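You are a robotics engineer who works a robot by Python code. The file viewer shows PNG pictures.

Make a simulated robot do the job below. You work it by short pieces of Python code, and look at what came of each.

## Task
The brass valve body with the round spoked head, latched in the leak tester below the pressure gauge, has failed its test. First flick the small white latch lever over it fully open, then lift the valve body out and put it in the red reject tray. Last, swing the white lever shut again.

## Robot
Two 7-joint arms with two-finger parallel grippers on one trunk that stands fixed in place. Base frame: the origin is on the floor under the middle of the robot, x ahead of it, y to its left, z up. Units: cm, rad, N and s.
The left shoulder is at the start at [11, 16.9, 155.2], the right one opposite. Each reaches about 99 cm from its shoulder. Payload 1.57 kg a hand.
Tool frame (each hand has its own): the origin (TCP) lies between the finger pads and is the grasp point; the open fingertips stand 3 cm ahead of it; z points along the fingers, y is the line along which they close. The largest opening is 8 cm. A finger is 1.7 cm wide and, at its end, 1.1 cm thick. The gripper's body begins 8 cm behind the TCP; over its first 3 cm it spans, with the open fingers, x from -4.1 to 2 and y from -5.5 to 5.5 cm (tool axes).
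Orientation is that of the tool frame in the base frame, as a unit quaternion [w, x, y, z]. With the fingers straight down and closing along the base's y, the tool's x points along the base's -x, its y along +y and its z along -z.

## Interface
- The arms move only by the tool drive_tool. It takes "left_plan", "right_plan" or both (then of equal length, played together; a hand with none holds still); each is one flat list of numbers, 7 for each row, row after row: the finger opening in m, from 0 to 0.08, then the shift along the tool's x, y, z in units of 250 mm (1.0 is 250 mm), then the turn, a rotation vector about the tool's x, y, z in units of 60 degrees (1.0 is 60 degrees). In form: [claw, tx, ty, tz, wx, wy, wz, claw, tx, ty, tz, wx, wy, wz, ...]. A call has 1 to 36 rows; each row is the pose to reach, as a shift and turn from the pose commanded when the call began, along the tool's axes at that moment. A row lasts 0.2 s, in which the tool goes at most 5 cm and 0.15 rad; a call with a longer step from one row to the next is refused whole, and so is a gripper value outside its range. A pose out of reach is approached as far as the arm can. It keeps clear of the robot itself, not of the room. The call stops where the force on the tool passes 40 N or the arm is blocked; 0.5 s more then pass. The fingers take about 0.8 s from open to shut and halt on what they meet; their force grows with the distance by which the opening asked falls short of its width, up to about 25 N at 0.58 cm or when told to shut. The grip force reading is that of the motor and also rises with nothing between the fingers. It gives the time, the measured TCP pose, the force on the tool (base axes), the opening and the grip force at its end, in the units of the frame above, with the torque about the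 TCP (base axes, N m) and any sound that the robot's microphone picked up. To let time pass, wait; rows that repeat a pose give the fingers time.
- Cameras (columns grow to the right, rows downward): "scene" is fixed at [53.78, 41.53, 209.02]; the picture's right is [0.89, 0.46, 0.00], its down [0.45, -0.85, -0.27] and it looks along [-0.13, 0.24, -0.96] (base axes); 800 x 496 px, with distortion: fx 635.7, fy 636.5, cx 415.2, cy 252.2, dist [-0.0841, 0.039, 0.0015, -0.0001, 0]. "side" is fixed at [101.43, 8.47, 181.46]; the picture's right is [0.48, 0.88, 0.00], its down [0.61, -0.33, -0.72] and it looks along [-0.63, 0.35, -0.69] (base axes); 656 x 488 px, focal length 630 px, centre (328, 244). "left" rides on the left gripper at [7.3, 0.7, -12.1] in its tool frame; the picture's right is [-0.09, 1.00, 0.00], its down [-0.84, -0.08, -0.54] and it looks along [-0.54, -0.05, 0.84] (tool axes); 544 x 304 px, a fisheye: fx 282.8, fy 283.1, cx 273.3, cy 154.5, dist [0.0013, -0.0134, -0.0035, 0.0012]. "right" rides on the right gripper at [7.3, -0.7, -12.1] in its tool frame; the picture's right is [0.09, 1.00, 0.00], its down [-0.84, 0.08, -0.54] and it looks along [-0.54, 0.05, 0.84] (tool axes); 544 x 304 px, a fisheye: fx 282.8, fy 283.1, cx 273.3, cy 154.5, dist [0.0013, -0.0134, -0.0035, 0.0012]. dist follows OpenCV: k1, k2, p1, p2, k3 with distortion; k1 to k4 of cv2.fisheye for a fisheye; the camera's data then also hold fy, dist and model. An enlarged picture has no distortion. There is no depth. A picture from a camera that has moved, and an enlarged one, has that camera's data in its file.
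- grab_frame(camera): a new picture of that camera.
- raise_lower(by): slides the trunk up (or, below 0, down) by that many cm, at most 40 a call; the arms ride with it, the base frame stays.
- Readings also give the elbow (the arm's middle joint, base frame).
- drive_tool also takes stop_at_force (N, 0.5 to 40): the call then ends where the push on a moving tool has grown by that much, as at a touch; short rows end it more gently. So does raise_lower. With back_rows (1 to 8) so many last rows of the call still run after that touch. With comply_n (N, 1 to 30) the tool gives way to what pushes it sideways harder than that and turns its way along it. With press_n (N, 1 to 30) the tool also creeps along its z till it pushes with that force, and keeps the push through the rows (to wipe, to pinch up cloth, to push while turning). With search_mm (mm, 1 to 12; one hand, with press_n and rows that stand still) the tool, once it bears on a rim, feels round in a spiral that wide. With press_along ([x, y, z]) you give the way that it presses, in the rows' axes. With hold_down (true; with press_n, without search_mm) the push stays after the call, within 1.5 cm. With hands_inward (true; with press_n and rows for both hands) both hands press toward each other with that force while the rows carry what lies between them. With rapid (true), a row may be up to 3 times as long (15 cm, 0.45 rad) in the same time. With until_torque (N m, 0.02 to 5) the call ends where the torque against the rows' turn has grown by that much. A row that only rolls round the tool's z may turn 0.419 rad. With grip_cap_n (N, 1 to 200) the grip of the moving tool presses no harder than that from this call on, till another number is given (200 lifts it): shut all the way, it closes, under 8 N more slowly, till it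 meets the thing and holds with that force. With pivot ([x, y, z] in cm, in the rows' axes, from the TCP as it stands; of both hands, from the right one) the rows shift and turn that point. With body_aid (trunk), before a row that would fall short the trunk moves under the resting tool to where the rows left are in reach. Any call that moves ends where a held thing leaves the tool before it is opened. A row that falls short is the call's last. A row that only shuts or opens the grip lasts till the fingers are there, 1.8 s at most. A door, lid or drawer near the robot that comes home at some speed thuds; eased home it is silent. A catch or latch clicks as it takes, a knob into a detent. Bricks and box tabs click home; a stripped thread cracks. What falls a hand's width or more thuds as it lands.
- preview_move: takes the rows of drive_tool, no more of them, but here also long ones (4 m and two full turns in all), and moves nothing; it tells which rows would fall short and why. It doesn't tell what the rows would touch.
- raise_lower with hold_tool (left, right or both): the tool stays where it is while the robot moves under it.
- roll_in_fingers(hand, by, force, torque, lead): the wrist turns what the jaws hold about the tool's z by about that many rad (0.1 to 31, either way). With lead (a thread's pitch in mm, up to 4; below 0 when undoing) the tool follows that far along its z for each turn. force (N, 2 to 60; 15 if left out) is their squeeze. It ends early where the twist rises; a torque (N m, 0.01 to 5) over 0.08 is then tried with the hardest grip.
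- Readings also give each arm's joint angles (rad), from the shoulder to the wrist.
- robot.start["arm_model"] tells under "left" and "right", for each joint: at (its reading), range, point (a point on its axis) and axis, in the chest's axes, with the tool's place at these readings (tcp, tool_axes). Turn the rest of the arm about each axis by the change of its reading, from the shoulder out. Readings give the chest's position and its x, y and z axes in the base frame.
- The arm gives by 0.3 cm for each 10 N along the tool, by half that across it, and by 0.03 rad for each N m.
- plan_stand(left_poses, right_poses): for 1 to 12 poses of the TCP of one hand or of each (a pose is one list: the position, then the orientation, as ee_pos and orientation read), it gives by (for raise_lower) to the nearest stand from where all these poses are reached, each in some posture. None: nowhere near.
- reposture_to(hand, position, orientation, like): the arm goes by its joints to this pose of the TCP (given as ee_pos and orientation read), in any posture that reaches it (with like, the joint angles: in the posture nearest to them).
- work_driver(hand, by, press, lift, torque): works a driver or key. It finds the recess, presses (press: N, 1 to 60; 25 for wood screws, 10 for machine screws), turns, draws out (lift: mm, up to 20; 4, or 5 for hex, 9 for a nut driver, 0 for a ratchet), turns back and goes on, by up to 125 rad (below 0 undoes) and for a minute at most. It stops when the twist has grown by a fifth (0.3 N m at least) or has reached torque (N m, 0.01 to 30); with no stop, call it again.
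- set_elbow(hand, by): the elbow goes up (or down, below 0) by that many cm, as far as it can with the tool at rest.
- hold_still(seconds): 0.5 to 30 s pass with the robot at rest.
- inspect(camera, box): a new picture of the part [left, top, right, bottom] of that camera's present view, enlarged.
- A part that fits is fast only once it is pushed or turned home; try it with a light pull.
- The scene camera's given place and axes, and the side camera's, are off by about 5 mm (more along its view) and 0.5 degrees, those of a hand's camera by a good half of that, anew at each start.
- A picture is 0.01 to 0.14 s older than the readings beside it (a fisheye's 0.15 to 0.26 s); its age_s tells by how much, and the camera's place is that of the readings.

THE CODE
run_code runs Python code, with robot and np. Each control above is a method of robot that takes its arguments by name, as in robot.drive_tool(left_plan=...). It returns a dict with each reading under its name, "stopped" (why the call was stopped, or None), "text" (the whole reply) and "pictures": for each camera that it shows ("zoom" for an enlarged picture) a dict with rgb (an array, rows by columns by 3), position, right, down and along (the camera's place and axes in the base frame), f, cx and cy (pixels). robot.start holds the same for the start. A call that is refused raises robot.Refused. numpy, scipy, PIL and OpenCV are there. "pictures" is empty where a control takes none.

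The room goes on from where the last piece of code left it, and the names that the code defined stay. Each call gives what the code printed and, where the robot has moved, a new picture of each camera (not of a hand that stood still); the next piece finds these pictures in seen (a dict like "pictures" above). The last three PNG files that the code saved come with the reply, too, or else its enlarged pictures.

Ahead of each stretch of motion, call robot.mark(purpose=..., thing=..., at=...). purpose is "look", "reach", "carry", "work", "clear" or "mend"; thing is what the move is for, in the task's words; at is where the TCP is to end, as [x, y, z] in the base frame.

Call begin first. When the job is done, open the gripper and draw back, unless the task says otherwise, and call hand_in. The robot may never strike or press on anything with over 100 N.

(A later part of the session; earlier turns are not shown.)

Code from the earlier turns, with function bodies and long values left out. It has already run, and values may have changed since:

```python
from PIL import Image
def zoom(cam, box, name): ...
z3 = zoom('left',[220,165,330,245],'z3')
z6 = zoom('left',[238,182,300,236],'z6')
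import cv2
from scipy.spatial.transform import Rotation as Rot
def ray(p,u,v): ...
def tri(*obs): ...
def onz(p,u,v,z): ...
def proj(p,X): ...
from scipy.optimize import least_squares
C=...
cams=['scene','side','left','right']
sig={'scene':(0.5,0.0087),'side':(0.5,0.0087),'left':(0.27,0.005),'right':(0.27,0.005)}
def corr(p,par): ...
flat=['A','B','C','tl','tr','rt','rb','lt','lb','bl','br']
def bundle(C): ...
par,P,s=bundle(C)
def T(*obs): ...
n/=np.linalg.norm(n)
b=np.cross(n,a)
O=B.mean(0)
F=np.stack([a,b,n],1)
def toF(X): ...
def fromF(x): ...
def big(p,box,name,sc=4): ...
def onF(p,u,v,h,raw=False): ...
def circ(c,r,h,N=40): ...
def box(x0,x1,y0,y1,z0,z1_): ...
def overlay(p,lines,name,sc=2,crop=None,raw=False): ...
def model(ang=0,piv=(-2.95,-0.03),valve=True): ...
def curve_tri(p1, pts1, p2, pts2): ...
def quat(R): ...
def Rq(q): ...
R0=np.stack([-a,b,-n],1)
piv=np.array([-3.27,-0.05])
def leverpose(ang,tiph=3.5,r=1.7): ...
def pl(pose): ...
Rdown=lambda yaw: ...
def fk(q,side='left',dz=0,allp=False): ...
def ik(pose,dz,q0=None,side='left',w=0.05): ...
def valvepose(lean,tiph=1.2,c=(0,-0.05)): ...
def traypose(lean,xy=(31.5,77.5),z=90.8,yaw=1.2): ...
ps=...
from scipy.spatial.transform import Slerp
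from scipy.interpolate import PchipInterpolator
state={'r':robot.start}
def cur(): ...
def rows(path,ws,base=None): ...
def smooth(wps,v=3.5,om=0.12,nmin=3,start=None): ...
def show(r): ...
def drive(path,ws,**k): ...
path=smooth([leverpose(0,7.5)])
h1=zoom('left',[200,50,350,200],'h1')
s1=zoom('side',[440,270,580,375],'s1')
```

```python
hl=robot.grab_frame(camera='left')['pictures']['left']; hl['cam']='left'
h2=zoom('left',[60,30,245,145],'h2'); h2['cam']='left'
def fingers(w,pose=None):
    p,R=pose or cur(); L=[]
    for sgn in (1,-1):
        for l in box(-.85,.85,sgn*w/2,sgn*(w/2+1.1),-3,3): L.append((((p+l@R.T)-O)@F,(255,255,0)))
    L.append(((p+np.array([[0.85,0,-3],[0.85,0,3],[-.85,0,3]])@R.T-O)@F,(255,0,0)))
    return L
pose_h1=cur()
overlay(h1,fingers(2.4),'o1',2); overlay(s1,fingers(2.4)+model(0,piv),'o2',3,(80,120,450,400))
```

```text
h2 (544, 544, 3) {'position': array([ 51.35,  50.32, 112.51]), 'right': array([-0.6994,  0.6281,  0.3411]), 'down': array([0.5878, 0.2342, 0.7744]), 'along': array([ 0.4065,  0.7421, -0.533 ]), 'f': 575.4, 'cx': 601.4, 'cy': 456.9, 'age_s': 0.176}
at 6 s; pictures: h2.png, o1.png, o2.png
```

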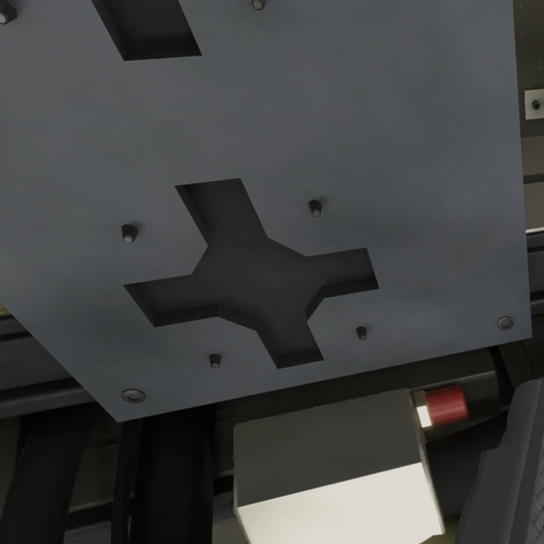

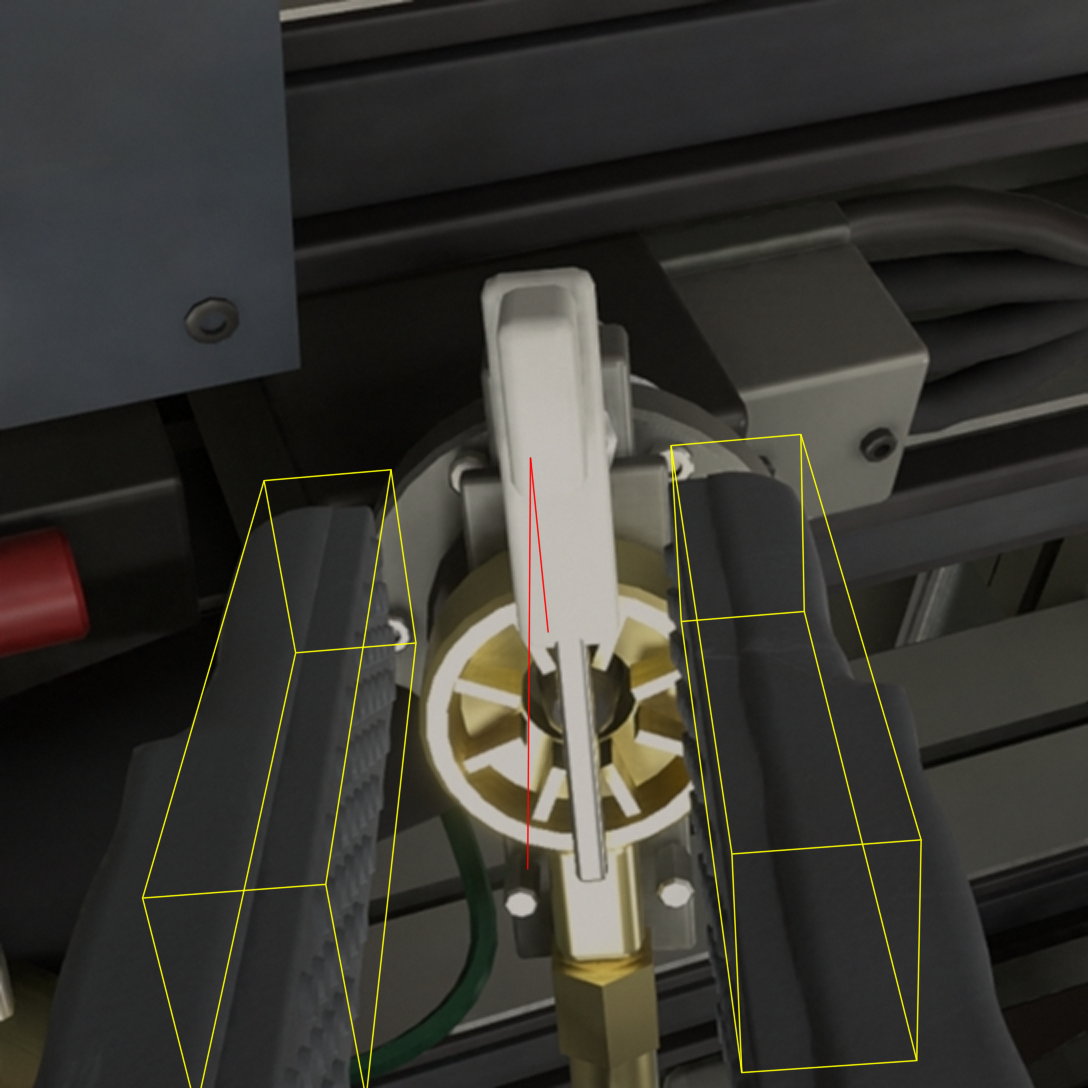

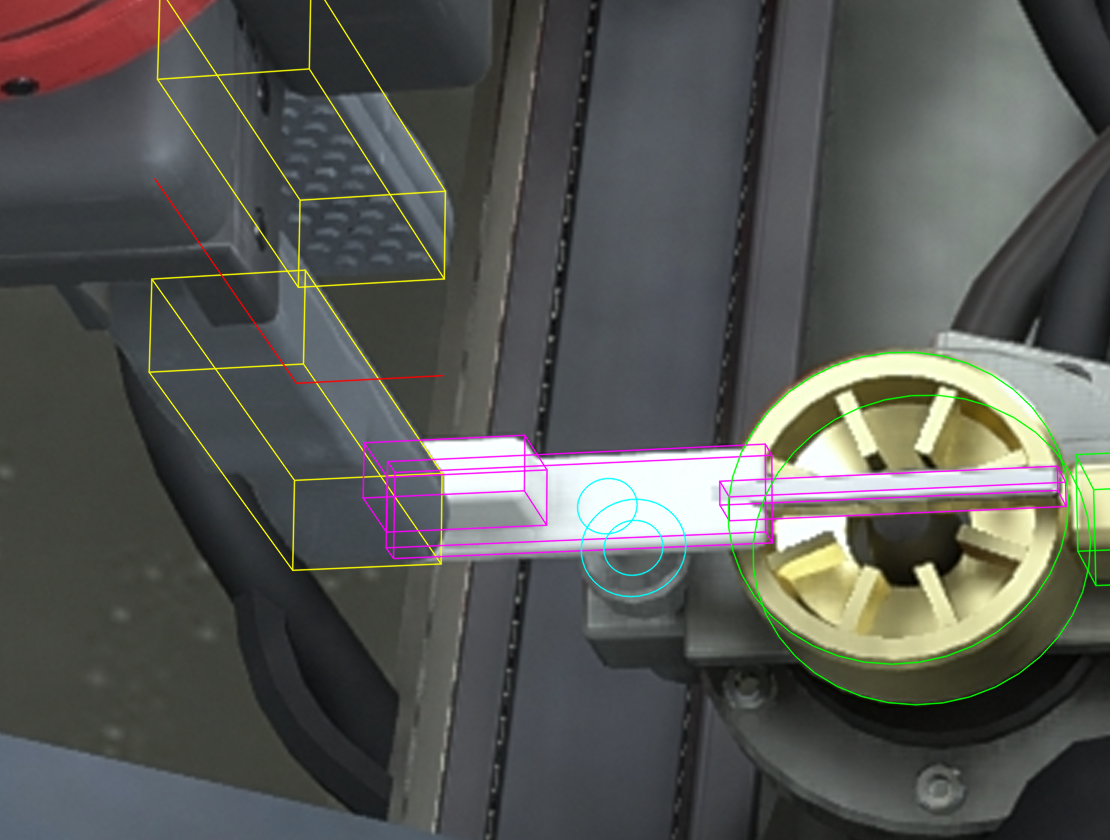

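```python
C2={k:list(v) for k,v in C.items()}
for k,o in {'A':(h1,105.5,159.5),'B':(h2,133,396),'lt':(h2,240,178),'lb':(h2,174,185),'tl':(h2,367,248),'tr':(h2,379,288),'rt':(h2,324,361),'rb':(h2,277,369),'bl':(h2,123,284),'br':(h2,154,327),
 'pinfar':(h1,338,446),'pinnear':(h1,260.5,451.5),'b2':(h1,338,231),'b4':(h1,198,317),'s2':(h1,439,222)}.items(): C2[k].append(o)
par1=par.copy()
par2,P2,s=bundle(C2); print(par2.reshape(4,6).round(3),s.cost)
par=par2
for k in ['A','B','tl','s2','s1','pinfar','pinnear','b1','b2','b3','b4','b5','b6','tip','root']: print(k,toF(P2[k]),(P2[k]-P[k]).round(2),T(*C2[k])[1])
print('tab top near edge', onF(h1,250,166,4.35),onF(h1,287,162,4.35))
print('bar end', onF(h1,241,143,3.2),onF(h1,297,138,3.2), 'bar front',onF(h1,259,318,3.2),onF(h1,309,315,3.2))
print('blade',onF(h1,296,436,3.15))
p,R=cur()
def onTool(pic,u,v,ax,val,pose=None):
    p,R=pose or cur(); o,d=ray(corr(pic,par),u,v); o=R.T@(o-p); d=R.T@d
    return (o+d*(val-o[ax])/d[ax]).round(2)
print(onTool(h1,184,253,0,.8),onTool(h1,335,240,0,.8),onTool(h1,134,543,0,.85),onTool(h1,368,543,0,.85))
overlay(s1,fingers(2.4)+model(0,piv),'o2',3,(80,120,450,400));overlay(h1,fingers(2.4)+model(0,piv),'o1',2)
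```

```text
[[ 0.37   0.211 -0.543 -0.004 -0.     0.002]
 [ 0.342 -0.037  0.508 -0.001  0.005 -0.001]
 [-0.135 -0.157  0.082  0.004  0.001 -0.002]
 [-0.026  0.052 -0.089 -0.    -0.001  0.004]] 62.678946976218235
A [-4.69 -4.31 -0.23] [ 0.   -0.11 -0.1 ] [0.04, 0.02, 0.03, 0.05]
B [ -4.79 -17.     4.3 ] [-0.   -0.08 -0.1 ] [0.04, 0.03, 0.01, 0.01, 0.02]
tl [-8.67 -7.85  2.77] [-0.02 -0.06 -0.11] [0.04, 0.02, 0.02, 0.03, 0.03]
s2 [ 0.25  2.94 -5.44] [-0.13 -0.06 -0.11] [0.87, 0.04, 0.89]
s1 [ 0.32  4.89 -6.23] [-0.03 -0.05 -0.15] [0.0, 0.0]
pinfar [3.   0.94 1.97] [ 0.   -0.05 -0.15] [0.01, 0.03, 0.01, 0.07, 0.05]
pinnear [ 3.   -1.17  1.94] [ 0.   -0.07 -0.13] [0.03, 0.0, 0.01, 0.03]
b1 [-0.06  2.52 -0.11] [-0.01 -0.05 -0.14] [0.01, 0.02, 0.03]
b2 [-2.31  1.31 -0.09] [-0.01 -0.06 -0.18] [0.02, 0.02, 0.02]
b3 [ 2.16  1.19 -0.12] [-0.01 -0.05 -0.14] [0.0, 0.0]
b4 [-0.15 -2.67 -0.11] [-0.02 -0.05 -0.15] [0.04, 0.02, 0.01, 0.04]
b5 [ 2.13 -1.43 -0.07] [-0.01 -0.05 -0.14] [0.01, 0.01]
b6 [-2.37 -1.33 -0.12] [-0.01 -0.06 -0.14] [0.01, 0.01]
tip [ 1.82 -0.12  3.04] [-0.   -0.05 -0.14] [0.06, 0.02, 0.03, 0.03]
root [-2.02 -0.13  3.26] [-0.   -0.06 -0.13] [0.06, 0.04, 0.09]
tab top near edge [-5.85 -0.56  4.35] [-5.87  0.18  4.35]
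bar end [-5.95 -0.75  3.2 ] [-5.95  0.42  3.2 ] bar front [-1.78 -0.77  3.2 ] [-1.76  0.39  3.2 ]
blade [ 1.7  -0.17  3.15]
[ 0.8  -1.42  2.53] [0.8  1.11 2.55] [ 0.85 -1.39 -4.69] [ 0.85  1.01 -4.92]
at 6 s; pictures: o2.png, o1.png
```

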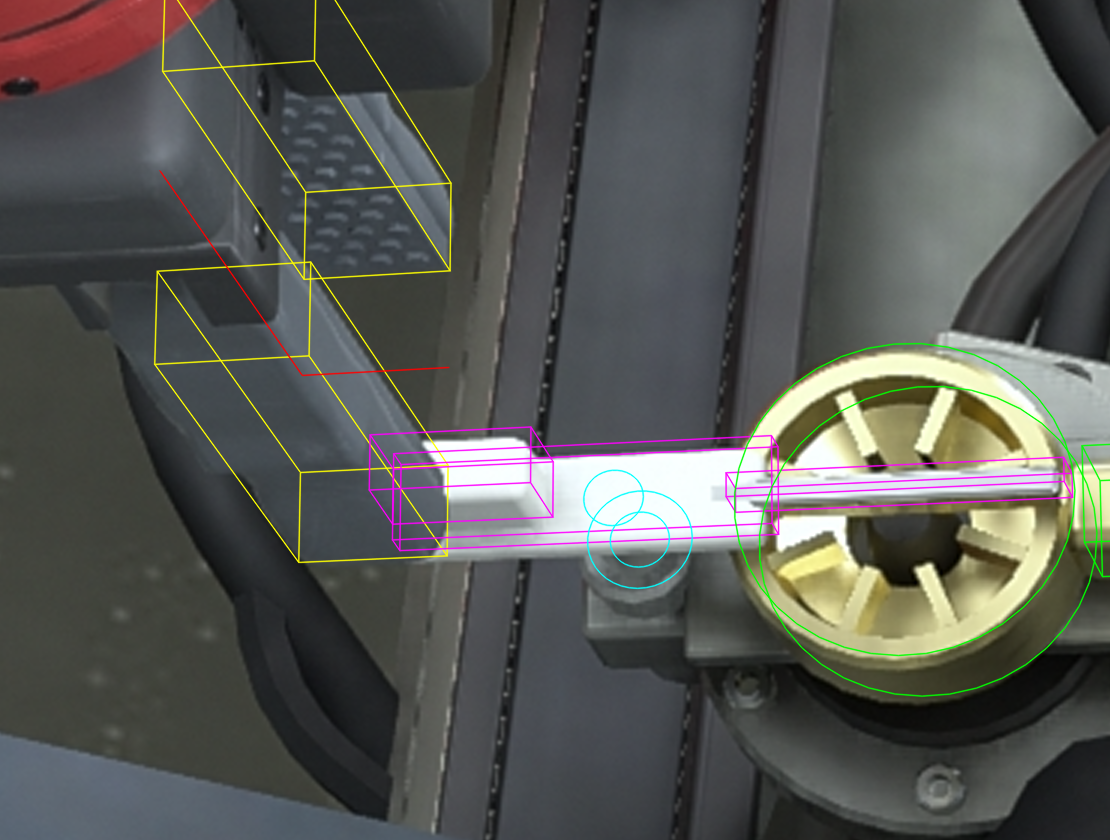

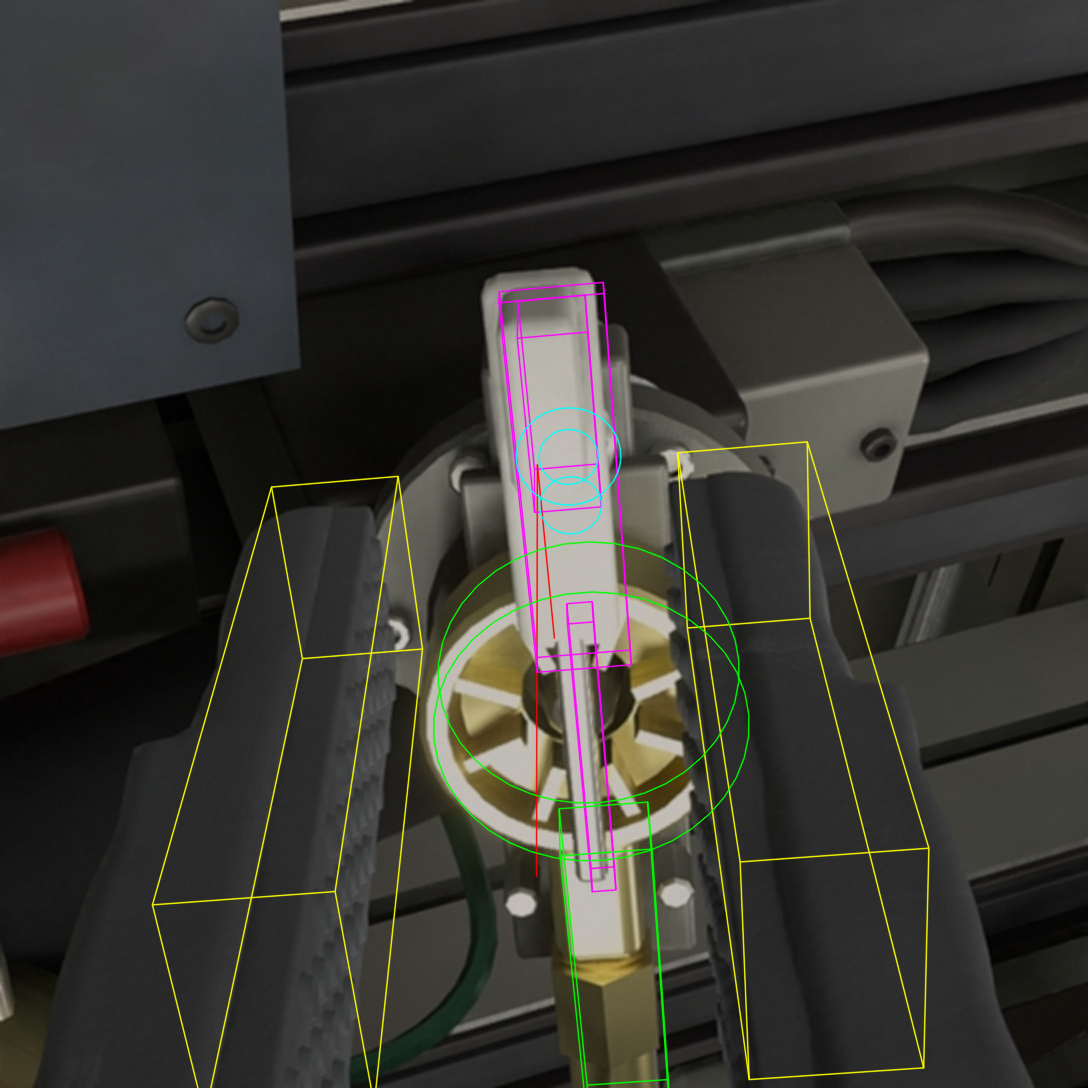

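```python
C2['s1'].append(C2['s2'].pop())
def bundle2(C,extra):
    names=list(C); X0=np.array([T(*C[n_])[0] for n_ in names])
    def res(x):
        pr_=x[:24]; X=x[24:].reshape(-1,3); r=[]; cache={}
        for n_,Xi in zip(names,X):
            for p,u,v in C[n_]:
                if id(p) not in cache: cache[id(p)]=corr(p,pr_)
                r+=list((proj(cache[id(p)],Xi)[0]-[u,v])/1.5)
        for i,c in enumerate(cams):
            r+=list(pr_[6*i:6*i+3]/sig[c][0]/np.array([1,1,1.5]))+list(pr_[6*i+3:6*i+6]/sig[c][1])
        for grp in (flat[3:],flat[:3]):
            zs=np.array([X[names.index(k)][2] for k in grp]); r+=list((zs-zs.mean())/0.03)
        return np.r_[r,extra(pr_)]
    s=least_squares(res,np.r_[par,X0.ravel()],loss='soft_l1',x_scale='jac')
    return s.x[:24],dict(zip(names,s.x[24:].reshape(-1,3))),s
def extra(pr_):
    p,R=pose_h1; q=corr(h1,pr_); ys=[]
    for u,v in [(184,253),(335,240),(134,543),(368,543)]:
        o,d=ray(q,u,v); o=R.T@(o-p); d=R.T@d; ys.append((o+d*(0.8-o[0])/d[0])[1])
    return [(ys[0]+ys[1])/2/0.03]
par,P2,s=bundle2(C2,extra); print(par.reshape(4,6).round(3),s.cost,extra(par))
ks=['pinfar','pinnear','b1','b2','b3','b4','b5','b6','tip','root']
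for k in ks+['s1']: print(k,toF(P2[k]),T(*C2[k])[1])
dO=np.mean([P2[k]-P[k] for k in ks],0); print('shift F',dO@F)
print('tab top near edge', onF(h1,250,166,4.3),onF(h1,287,162,4.3))
print('bar end', onF(h1,241,143,3.15),onF(h1,297,138,3.15), 'bar front',onF(h1,259,318,3.15),onF(h1,309,315,3.15))
overlay(s1,fingers(2.4)+model(0,piv),'o2',3,(80,120,450,400))
```

```text
[[ 0.184  0.053 -0.404 -0.004  0.002  0.003]
 [ 0.303 -0.047  0.612 -0.     0.006 -0.001]
 [-0.002 -0.098  0.141  0.005  0.002  0.001]
 [ 0.051  0.014 -0.118  0.001 -0.     0.005]] 18.1799715387124 [np.float64(-0.1723057268055328)]
pinfar [3.08 1.06 1.93] [0.01, 0.04, 0.02, 0.07, 0.04]
pinnear [ 3.08 -1.05  1.89] [0.02, 0.0, 0.01, 0.01]
b1 [ 0.03  2.63 -0.14] [0.0, 0.02, 0.02]
b2 [-2.21  1.44 -0.12] [0.02, 0.02, 0.03]
b3 [ 2.25  1.3  -0.15] [0.0, 0.0]
b4 [-0.06 -2.55 -0.16] [0.05, 0.03, 0.0, 0.06]
b5 [ 2.21 -1.31 -0.13] [0.01, 0.01]
b6 [-2.28 -1.2  -0.18] [0.01, 0.01]
tip [ 1.91 -0.01  3.  ] [0.06, 0.02, 0.04, 0.03]
root [-1.93 -0.01  3.21] [0.06, 0.04, 0.09]
s1 [ 0.44  4.99 -6.25] [0.01, 0.01, 0.02]
shift F [-0.00949718  0.04958275 -0.14130423]
tab top near edge [-5.77 -0.41  4.3 ] [-5.78  0.33  4.3 ]
bar end [-5.87 -0.6   3.15] [-5.86  0.57  3.15] bar front [-1.69 -0.63  3.15] [-1.66  0.53  3.15]
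at 6 s; pictures: o2.png
```

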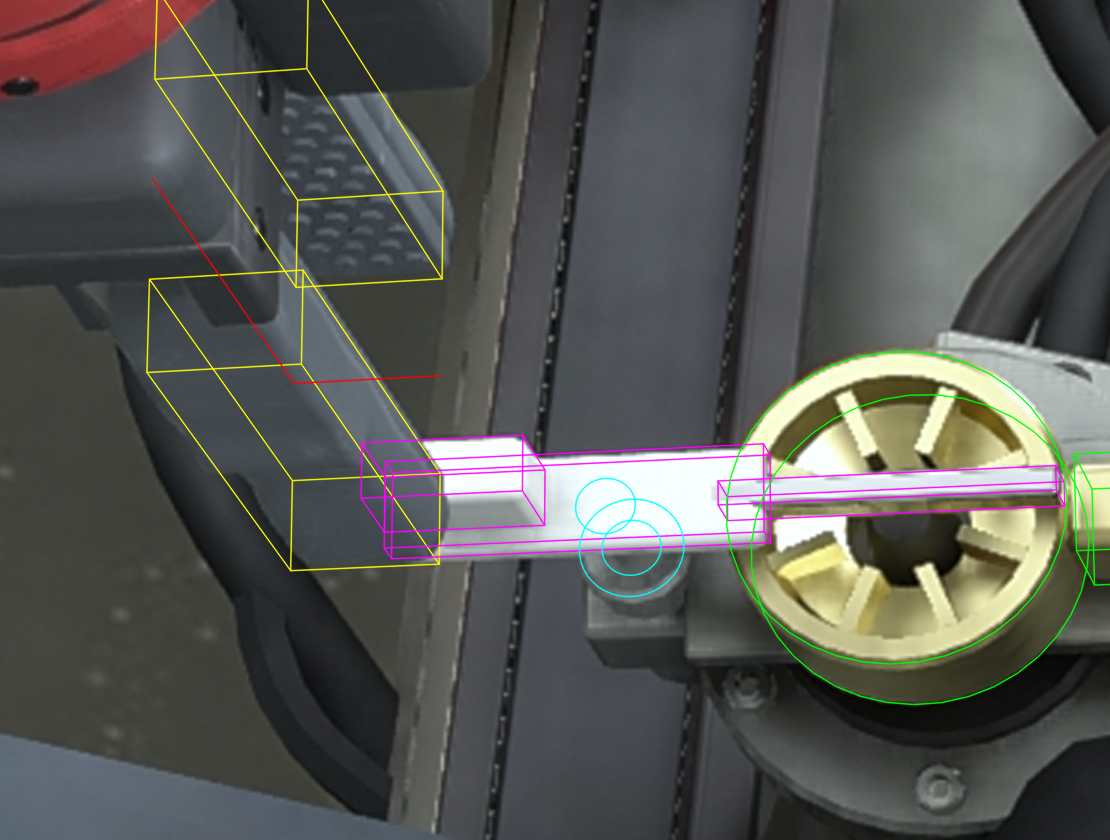

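```python
O=O+dO; piv=np.array([-3.28,-0.06])
robot.mark(purpose='reach',thing='white latch lever',at=leverpose(0,3.45,1.65)[0].round(1).tolist())
path=smooth([leverpose(0,3.45,1.65)],v=1.3)
path=path+[path[-1]]
r=drive(path,[2.4]*(len(path)-1)+[0],grip_cap_n=12)
h3=zoom('left',[200,50,350,200],'h3'); h3['cam']='left'
s3=zoom('side',[440,270,580,375],'s3'); s3['cam']='side'
c3=zoom('scene',[445,260,575,350],'c3'); c3['cam']='scene'
```

```text
stopped: None | t 8.9 | tcp [ 56.84  63.18 100.96] tipF [-4.85  0.04  3.39] rotF [ 0.004  0.003 -0.003]
 forceF [-0.6  1.4  0.5] force [-1.5, 0.2, 0.6] momF [ 0.08 -0.    0.02] w 0.8 grip 18.8 q [1.169, 0.401, -0.421, 0.187, -0.75, -0.581, 0.209] chest [0.34, 0.13, 130.68]
  ["left joints allow a turn about the tool's z of: [3.491, -2.793]"]
h3 (544, 544, 3) {'position': array([ 51.43,  52.6 , 109.03]), 'right': array([-0.6985,  0.6267,  0.3455]), 'down': array([0.5924, 0.2356, 0.7703]), 'along': array([ 0.4014,  0.7427, -0.536 ]), 'f': 954.1, 'cx': 265.4, 'cy': 382.1, 'age_s': 0.168}
s3 (488, 656, 3) {'position': array([101.43,   8.47, 181.46]), 'right': array([0.4806, 0.877 , 0.    ]), 'down': array([ 0.6062, -0.3322, -0.7226]), 'along': array([-0.6337,  0.3472, -0.6913]), 'f': 2928.7, 'cx': -517.9, 'cy': -120.8, 'age_s': 0.023}
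c3 (499, 800, 3) {'position': array([ 53.78,  41.53, 209.02]), 'right': array([0.8867, 0.4624, 0.    ]), 'down': array([ 0.445 , -0.8533, -0.2716]), 'along': array([-0.1256,  0.2409, -0.9624]), 'f': 3510.0, 'cx': -126.6, 'cy': -43.2, 'age_s': 0.029}
at 9 s; pictures: scene, left, side, h3.png, s3.png, c3.png
```

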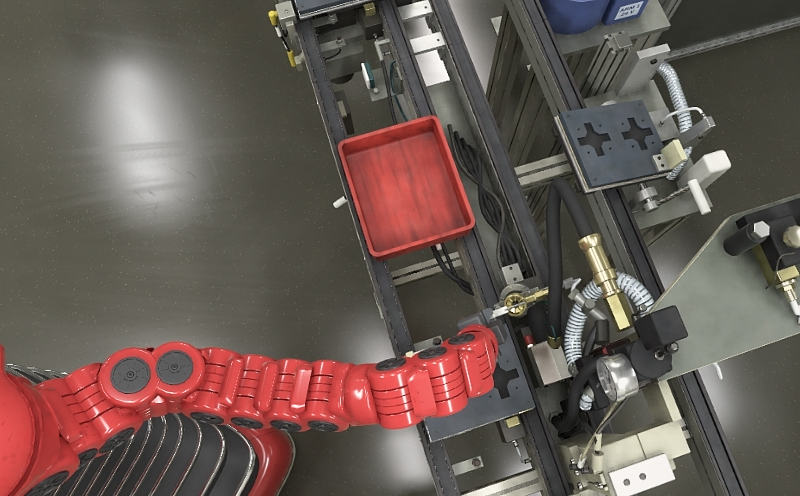

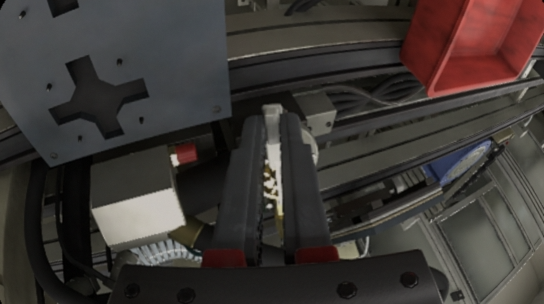

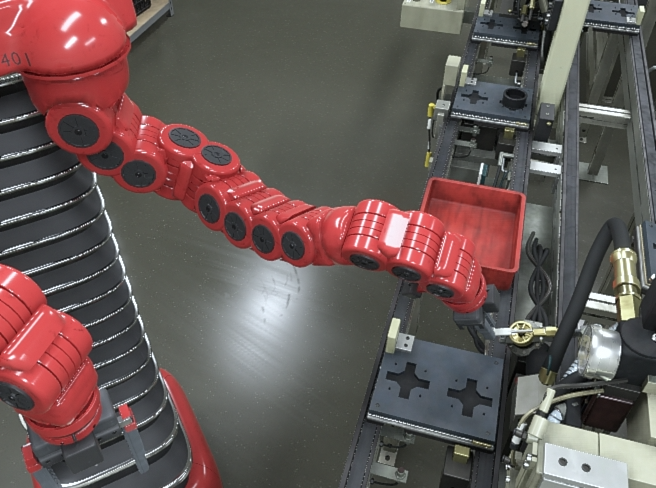

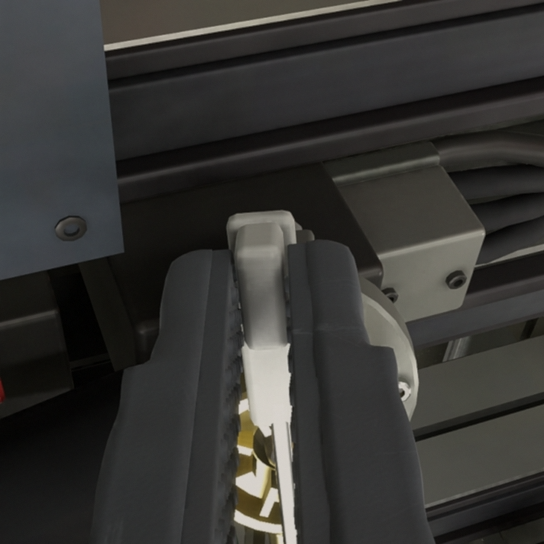

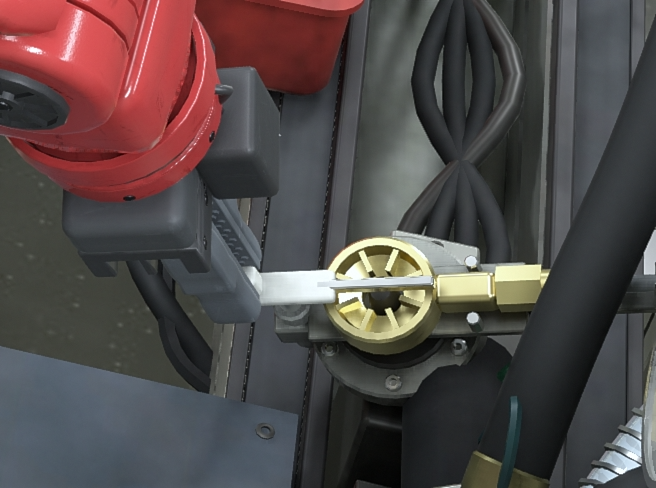

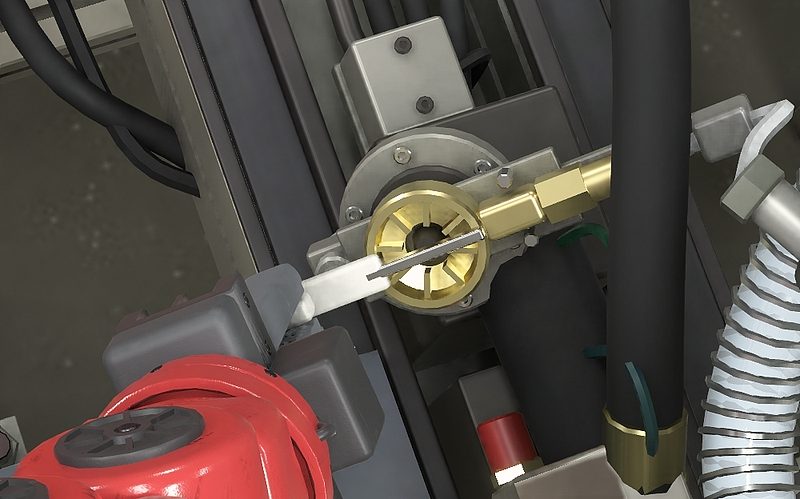

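```python
def shift(A,Bm,box_):
    x0,y0,x1,y1=box_
    ga=cv2.cvtColor(A['rgb'],cv2.COLOR_RGB2GRAY).astype(float)[y0:y1,x0:x1].mean(1); gb=cv2.cvtColor(Bm['rgb'],cv2.COLOR_RGB2GRAY).astype(float)[y0:y1,x0:x1].mean(1)
    return ga.round(0),gb.round(0)
print(*shift(s1,s3,(410,270,425,295)),sep='\n')
def arc(a0,a1,step,base=None,pv=None):
    p,R=base or cur(); c=fromF([*(piv if pv is None else pv),0]); N=max(2,int(np.ceil(abs(a1-a0)/step)))
    out=[]
    for t in np.linspace(0,a1-a0,N+1)[1:]:
        Rz=Rot.from_rotvec(n*t).as_matrix(); out.append((c+Rz@(p-c),Rz@R))
    return out
for e in (-1.9,1.9): print(robot.preview_move(left_plan=rows(arc(0,e,0.12),0))['text'])
big(z3,(200,150,380,280),'c1',5)
print(onF(z6,292,119,-0.8),onF(z6,440,122,-0.8))
```

```text
[205. 222. 226. 233. 237. 212. 224. 229. 228. 227. 226. 228. 231. 162.
 141.  91.  79.  89.  92. 143. 200. 198. 198. 202. 204.]
[197. 214. 221. 226. 232. 214. 212. 195. 222. 220. 218. 218. 220. 203.
 134. 105.  94.  90.  84. 100. 182. 188. 188. 192. 196.]
every row is in reach
every row is in reach
[-3.09  1.06 -0.8 ] [-0.48  5.1  -0.8 ]
at 9 s; pictures: scene, side, c1.png
```

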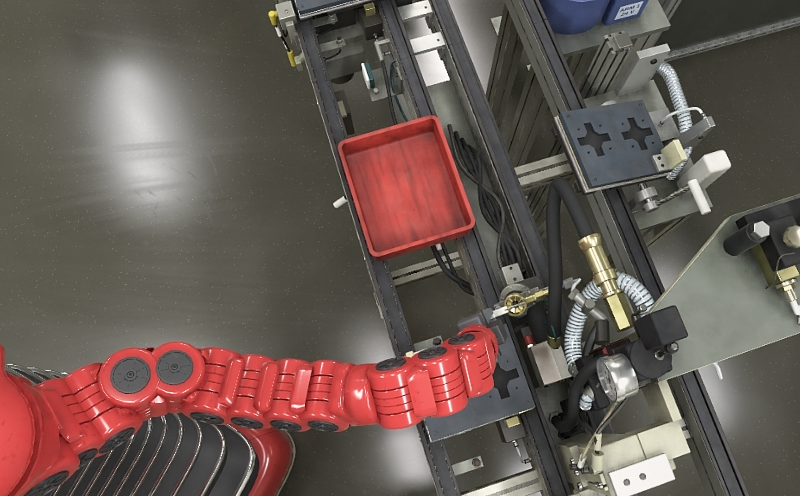

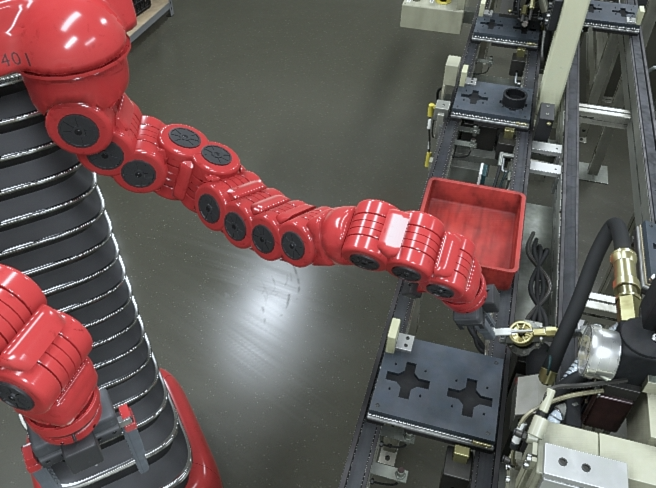

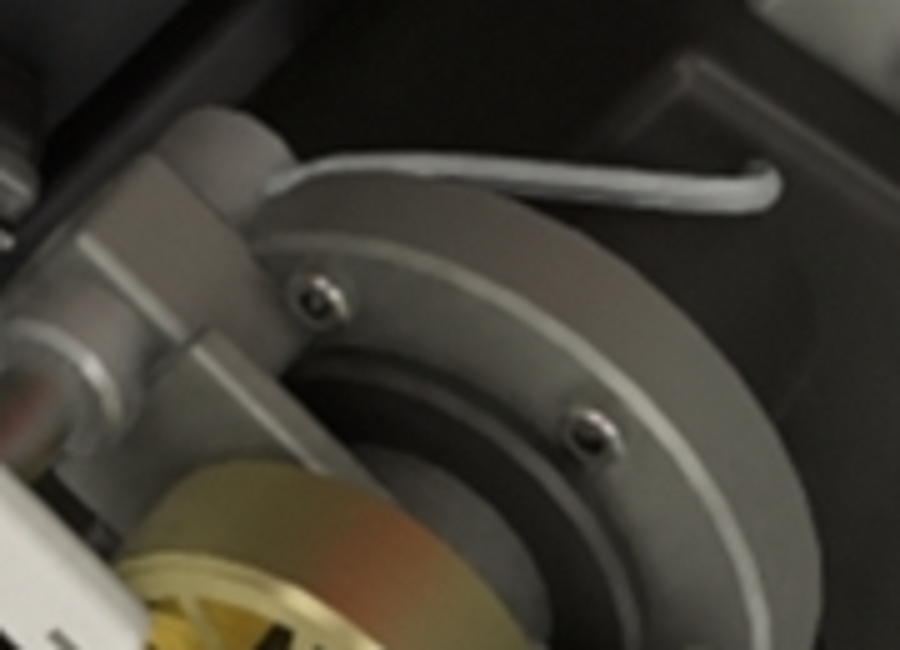

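```python
def arcs(ts,base=None,pv=None,d=np.zeros(3)):
    p,R=base or cur(); c=fromF([*(piv if pv is None else pv),0]); out=[]
    for i,t in enumerate(ts):
        Rz=Rot.from_rotvec(n*t).as_matrix(); out.append((c+Rz@(p-c)+F@d*min(1,(i+1)/3),Rz@R))
    return out
grip0=cur(); piv=np.array([-3.3,0.05])
ts=-np.cumsum([0.02,0.03,0.03,0.04,0.04,0.05,0.06,0.08,0.1,0.1,0.1,0.1,0.08,0.07])
path=arcs(ts)
robot.mark(purpose='work',thing='white latch lever',at=arcs([-1.57])[0][0].round(1).tolist())
r=drive(path,0,stop_at_force=7)
def looks(tag):
    h=zoom('left',[200,50,350,200],'h'+tag); h['cam']='left'
    s=zoom('side',[440,270,580,375],'s'+tag); s['cam']='side'
    c=zoom('scene',[445,260,575,350],'c'+tag); c['cam']='scene'
    return h,s,c
def zoom(cam, box, name):
    p = robot.inspect(camera=cam, box=box)['pictures']['zoom']; p['cam']=cam
    Image.fromarray(p['rgb']).save(name+'.png'); return p
h4,s4,c4=looks('4')
```

```text
stopped: stopped in row 14 (left hand): the force on the tool changed by as much as was asked; the commanded pose now lies on the row's line, as far along as the tool got | t 12.3 | tcp [ 56.27  63.91 101.27] tipF [-4.58  1.    3.31] rotF [ 0.011 -0.007 -0.783]
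 forceF [2.8 1.9 2.1] force [0.3, 1.9, 3.5] momF [-0.07 -0.18  0.01] w 0.8 grip 18.8 q [1.433, 0.489, -0.546, 0.07, -0.579, -0.524, -0.346] chest [0.34, 0.16, 130.63]
  ["left joints allow a turn about the tool's z of: [2.793, -3.665]", "stopped in row 14 (left hand): the force on the tool changed by as much as was asked; the commanded pose now lies on the row's line, as far along as the tool got"]
at 12 s; pictures: scene, left, side, h4.png, s4.png, c4.png
```

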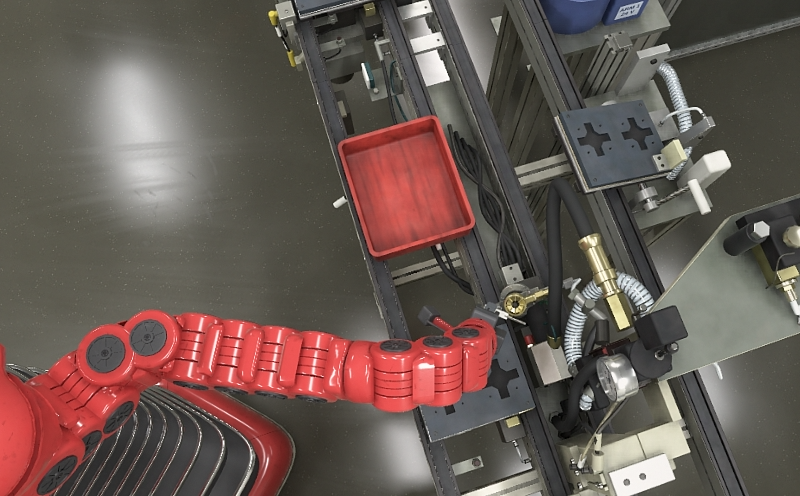

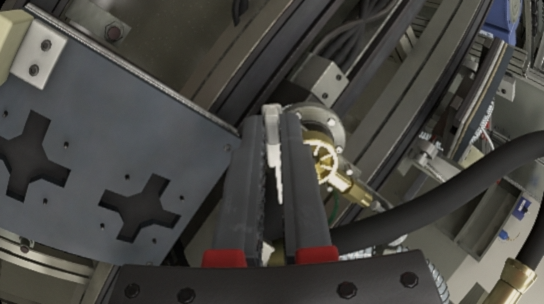

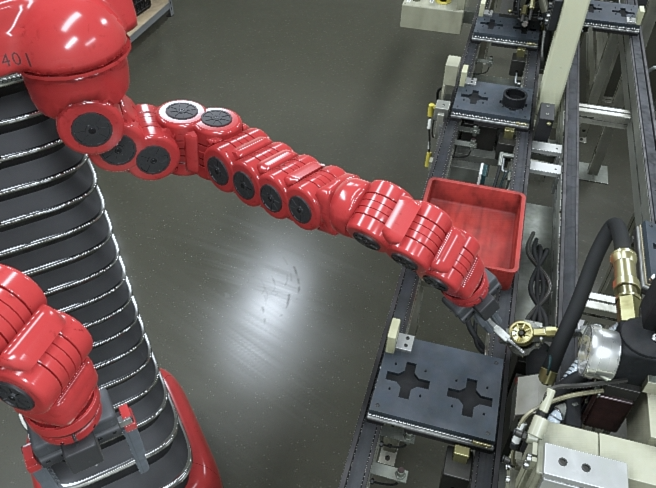

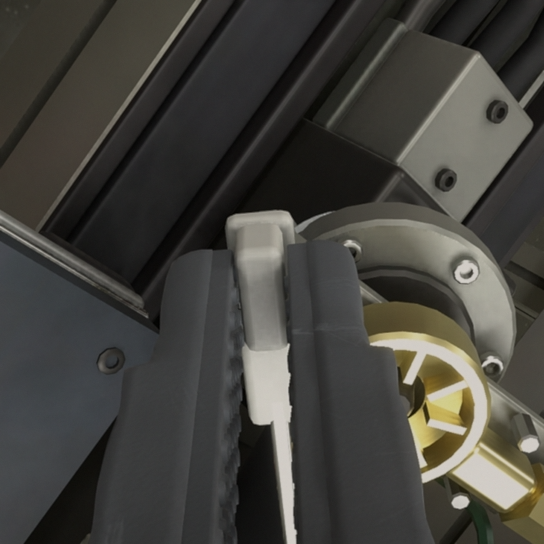

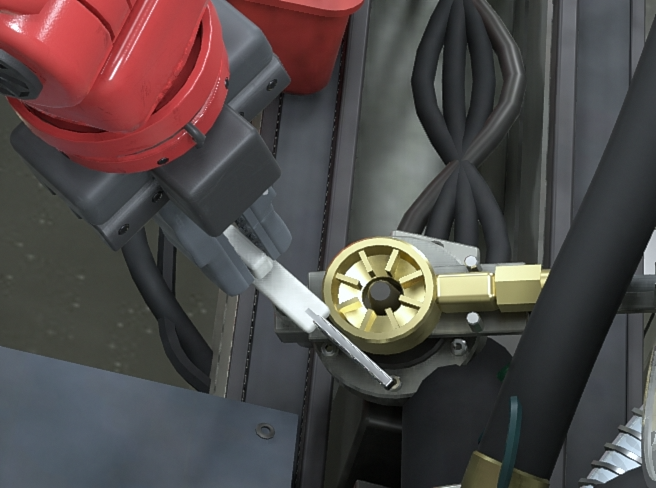

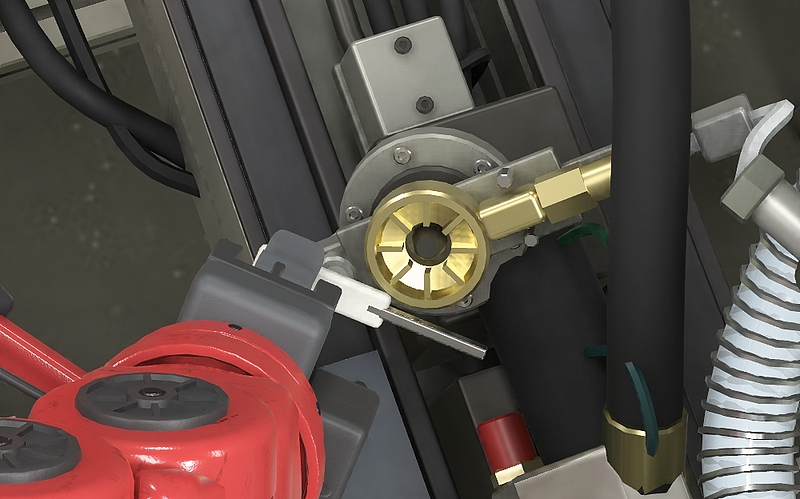

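```python
t4=toF(T((s4,391,384),(c4,486,353))[0]); r4=toF(T((s4,309,312),(c4,368,307))[0])
t3=toF(T((s3,433,281),(c3,483,233))[0]); r3=toF(T((s3,319,285),(c3,367,277))[0])
print(t3,r3,t4,r4,np.arctan2(*(t4-r4)[1::-1]),np.arctan2(*(t3-r3)[1::-1]))
th=np.arctan2(*(t4-r4)[1::-1])-np.arctan2(*(t3-r3)[1::-1]); Rz=np.array([[np.cos(th),-np.sin(th)],[np.sin(th),np.cos(th)]])
print('pivot',np.linalg.solve(np.eye(2)-Rz,((t4+r4)/2)[:2]-Rz@((t3+r3)/2)[:2]))
print('centre pin top',toF(T((s4,380,291),(c4,428,243))[0]))
```

```text
[ 1.97 -0.1   3.11] [-1.96 -0.07  3.15] [ 0.47 -3.75  2.98] [-2.35 -1.02  3.02] -0.7691833683930461 -0.007633439517493071
pivot [-3.34026216 -0.05466946]
centre pin top [0.   0.02 2.1 ]
at 12 s; pictures: none, as the robot has not moved
```

```python
ts=-np.cumsum([0.05,0.08,0.1,0.1,0.1,0.08,0.06]+[0.04]*12)
path=arcs(ts,pv=(-3.48,-0.09),d=np.array([0.08,0.05,0.07]))
robot.mark(purpose='work',thing='white latch lever',at=arcs([-0.8])[0][0].round(1).tolist())
r=drive(path,0,stop_at_force=9)
h5,s5,c5=looks('5')
```

```text
stopped: stopped in row 15 (left hand): the force on the tool changed by as much as was asked; the commanded pose now lies on the row's line, as far along as the tool got | t 15.8 | tcp [ 56.52  64.79 101.92] tipF [-3.63  1.45  3.43] rotF [-0.013 -0.007 -1.567]
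 forceF [-1.8 -2.2 -0. ] force [0.5, -2.4, -1.4] momF [-0.08 -0.01  0.14] w 1.08 grip 11.5 q [1.421, 0.567, -0.52, 0.0, -0.349, -0.475, -1.061] chest [0.48, 0.17, 130.48]
  ["left joints allow a turn about the tool's z of: [1.92, -4.363]", "stopped in row 15 (left hand): the force on the tool changed by as much as was asked; the commanded pose now lies on the row's line, as far along as the tool got"]
at 16 s; pictures: scene, left, side, h5.png, s5.png, c5.png
```

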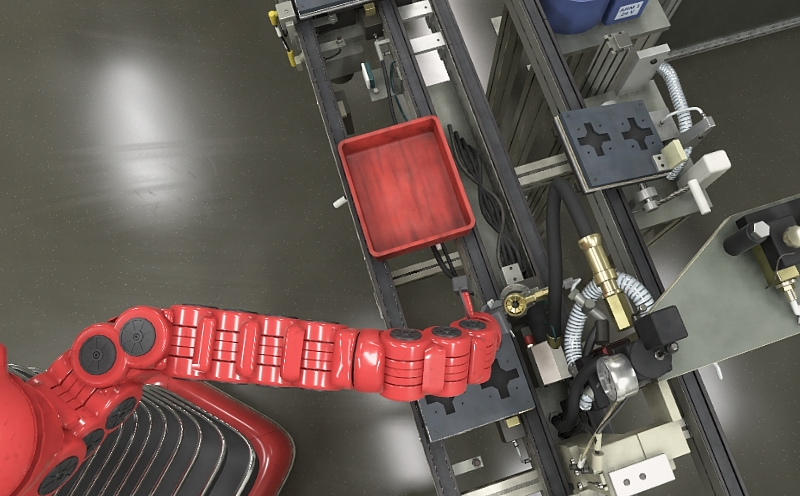

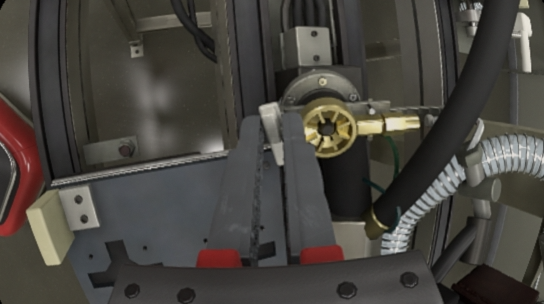

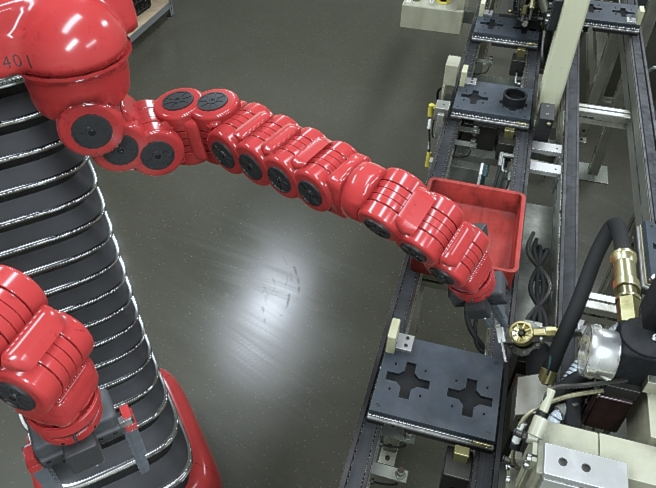

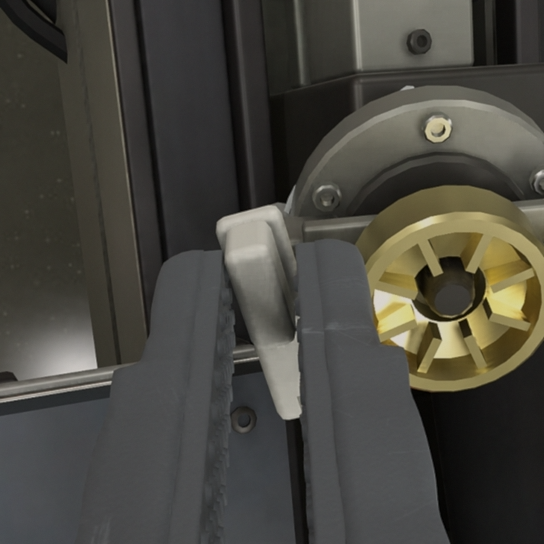

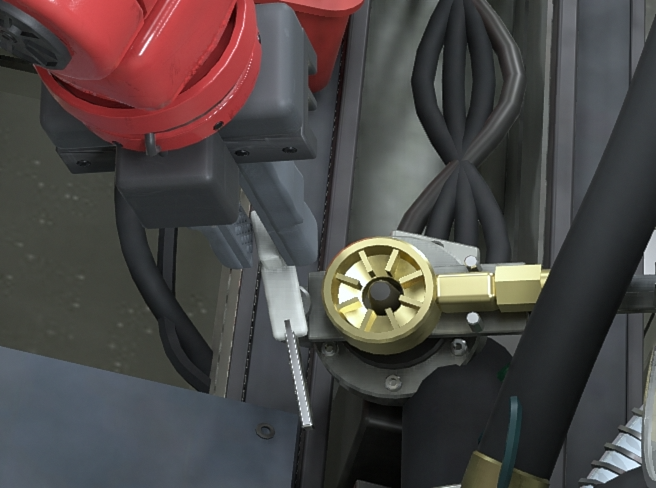

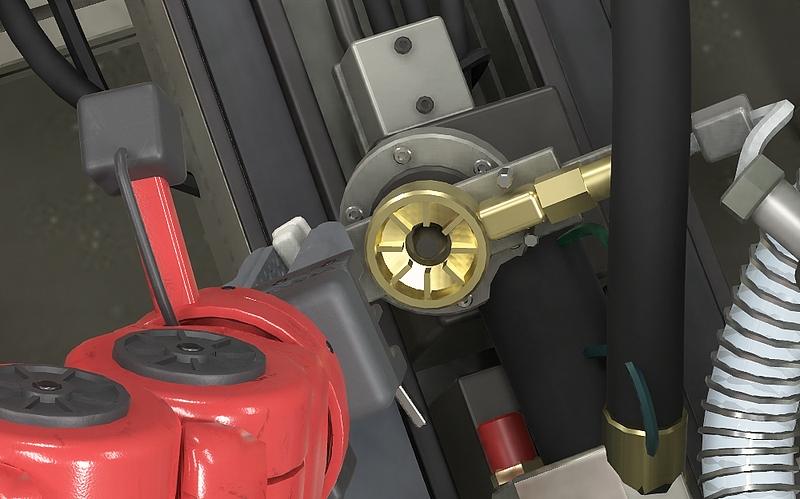

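```python
t5=onF(s5,307,426,3.1); r5=onF(s5,287,320,3.3); print(t5,r5,np.degrees(np.arctan2(*(t5-r5)[1::-1])), toF(T((s5,307,426),(c5,421,424))[0]))
open_pose=cur()
h6=zoom('left',[300,40,500,240],'h6')
s6=zoom('side',[500,270,610,385],'s6')
c6=zoom('scene',[500,245,600,355],'c6')
```

```text
[-2.37 -5.23  3.1 ] [-3.01 -1.39  3.3 ] -80.53767779197439 [-2.4  -5.18  2.95]
at 16 s; pictures: h6.png, s6.png, c6.png
```

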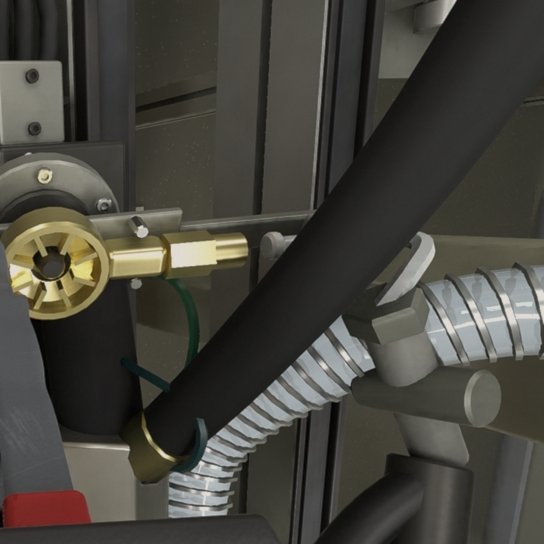

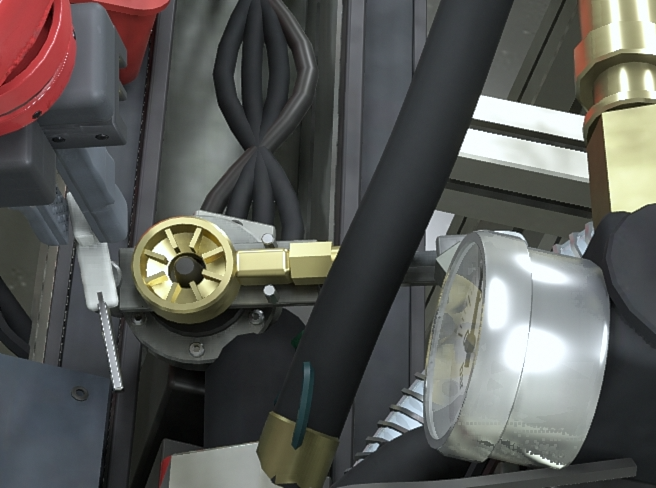

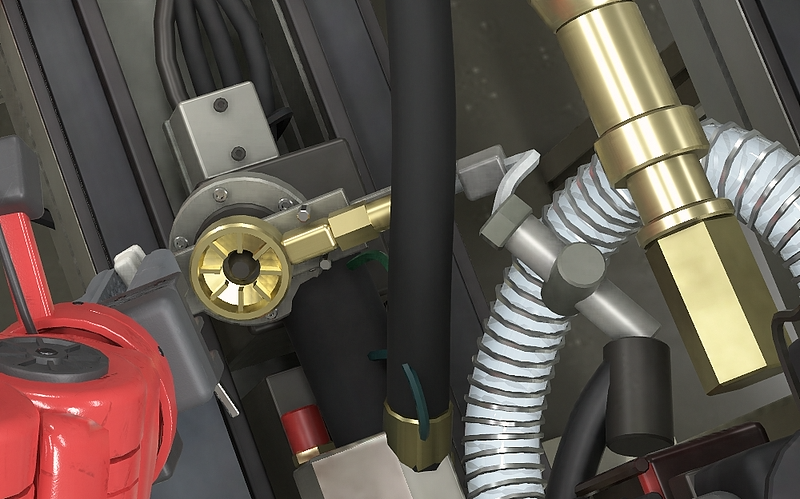

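```python
edges=[(c6,391,160),(c6,453,160),(c6,390,230),(c6,452,230),(c6,388,300),(c6,450,300),
 (s6,364,190),(s6,439,195),(s6,335,255),(s6,408,262),(s6,306,325),(s6,377,333),
 (h6,316,211),(h6,375,277),(h6,263,279),(h6,326,331),(h6,200,353),(h6,265,393),(h6,380,123),(h6,440,204),
 (z3,400,437),(z3,400,501),(z3,320,433),(z3,320,493),(z3,480,436),(z3,480,505)]
RY=[]
for p_,u,v in edges:
    o,d=ray(corr(p_,par),u,v); RY.append(((o-O)@F,d@F))
def hres(x):
    c=np.array([x[0],0,x[1]]); t=np.array([x[2],1,x[3]])
    return [abs((o-c)@np.cross(d,t))/np.linalg.norm(np.cross(d,t))-x[4] for o,d in RY]
hs=least_squares(hres,[7.7,4.5,.42,0,1.15]); print(hs.x.round(2),np.abs(hs.fun).max())
print('stem end',onF(h6,244,233,1.85),onF(h6,246,265,1.85),'hex',onF(h6,207,230,1.85),onF(h6,211,275,1.85),'stop',onF(h6,262,247,1.85))
hc=np.array([hs.x[0],0,hs.x[1]]); ht=np.array([hs.x[2],1,hs.x[3]]); ht/=np.linalg.norm(ht)
t=np.linspace(0,2*np.pi,16)
stem=np.concatenate([np.stack([0*t+x,-0.05+r_*np.cos(t),1.87+r_*np.sin(t)],1) for x,r_ in [(6.8,.55),(5.6,.8),(4,.8)]])
def hoseclear(Pv):
    d=Pv-hc; return (np.linalg.norm(d-np.outer(d@ht,ht),axis=1)-hs.x[4]).min()
for sh in [(0,0,0),(0,0,1.0),(0,0,1.3),(-.15,0,1.3),(-.3,.6,1.5),(-.45,1.5,1.8),(-.5,2.5,2.4),(-.6,3,3),(-1,4,4)]: print(sh,hoseclear(stem+sh).round(2))
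```

```text
[7.56 4.42 0.45 0.02 1.17] 0.10416746613295191
stem end [6.54 0.49 1.85] [ 6.89 -0.79  1.85] hex [5.25 0.71 1.85] [ 5.72 -1.1   1.85] stop [ 7.29 -0.11  1.85]
(0, 0, 0) 0.93
(0, 0, 1.0) 0.03
(0, 0, 1.3) -0.22
(-0.15, 0, 1.3) -0.13
(-0.3, 0.6, 1.5) 0.06
(-0.45, 1.5, 1.8) 0.41
(-0.5, 2.5, 2.4) 0.77
(-0.6, 3, 3) 1.09
(-1, 4, 4) 2.07
at 16 s; pictures: none, as the robot has not moved
```

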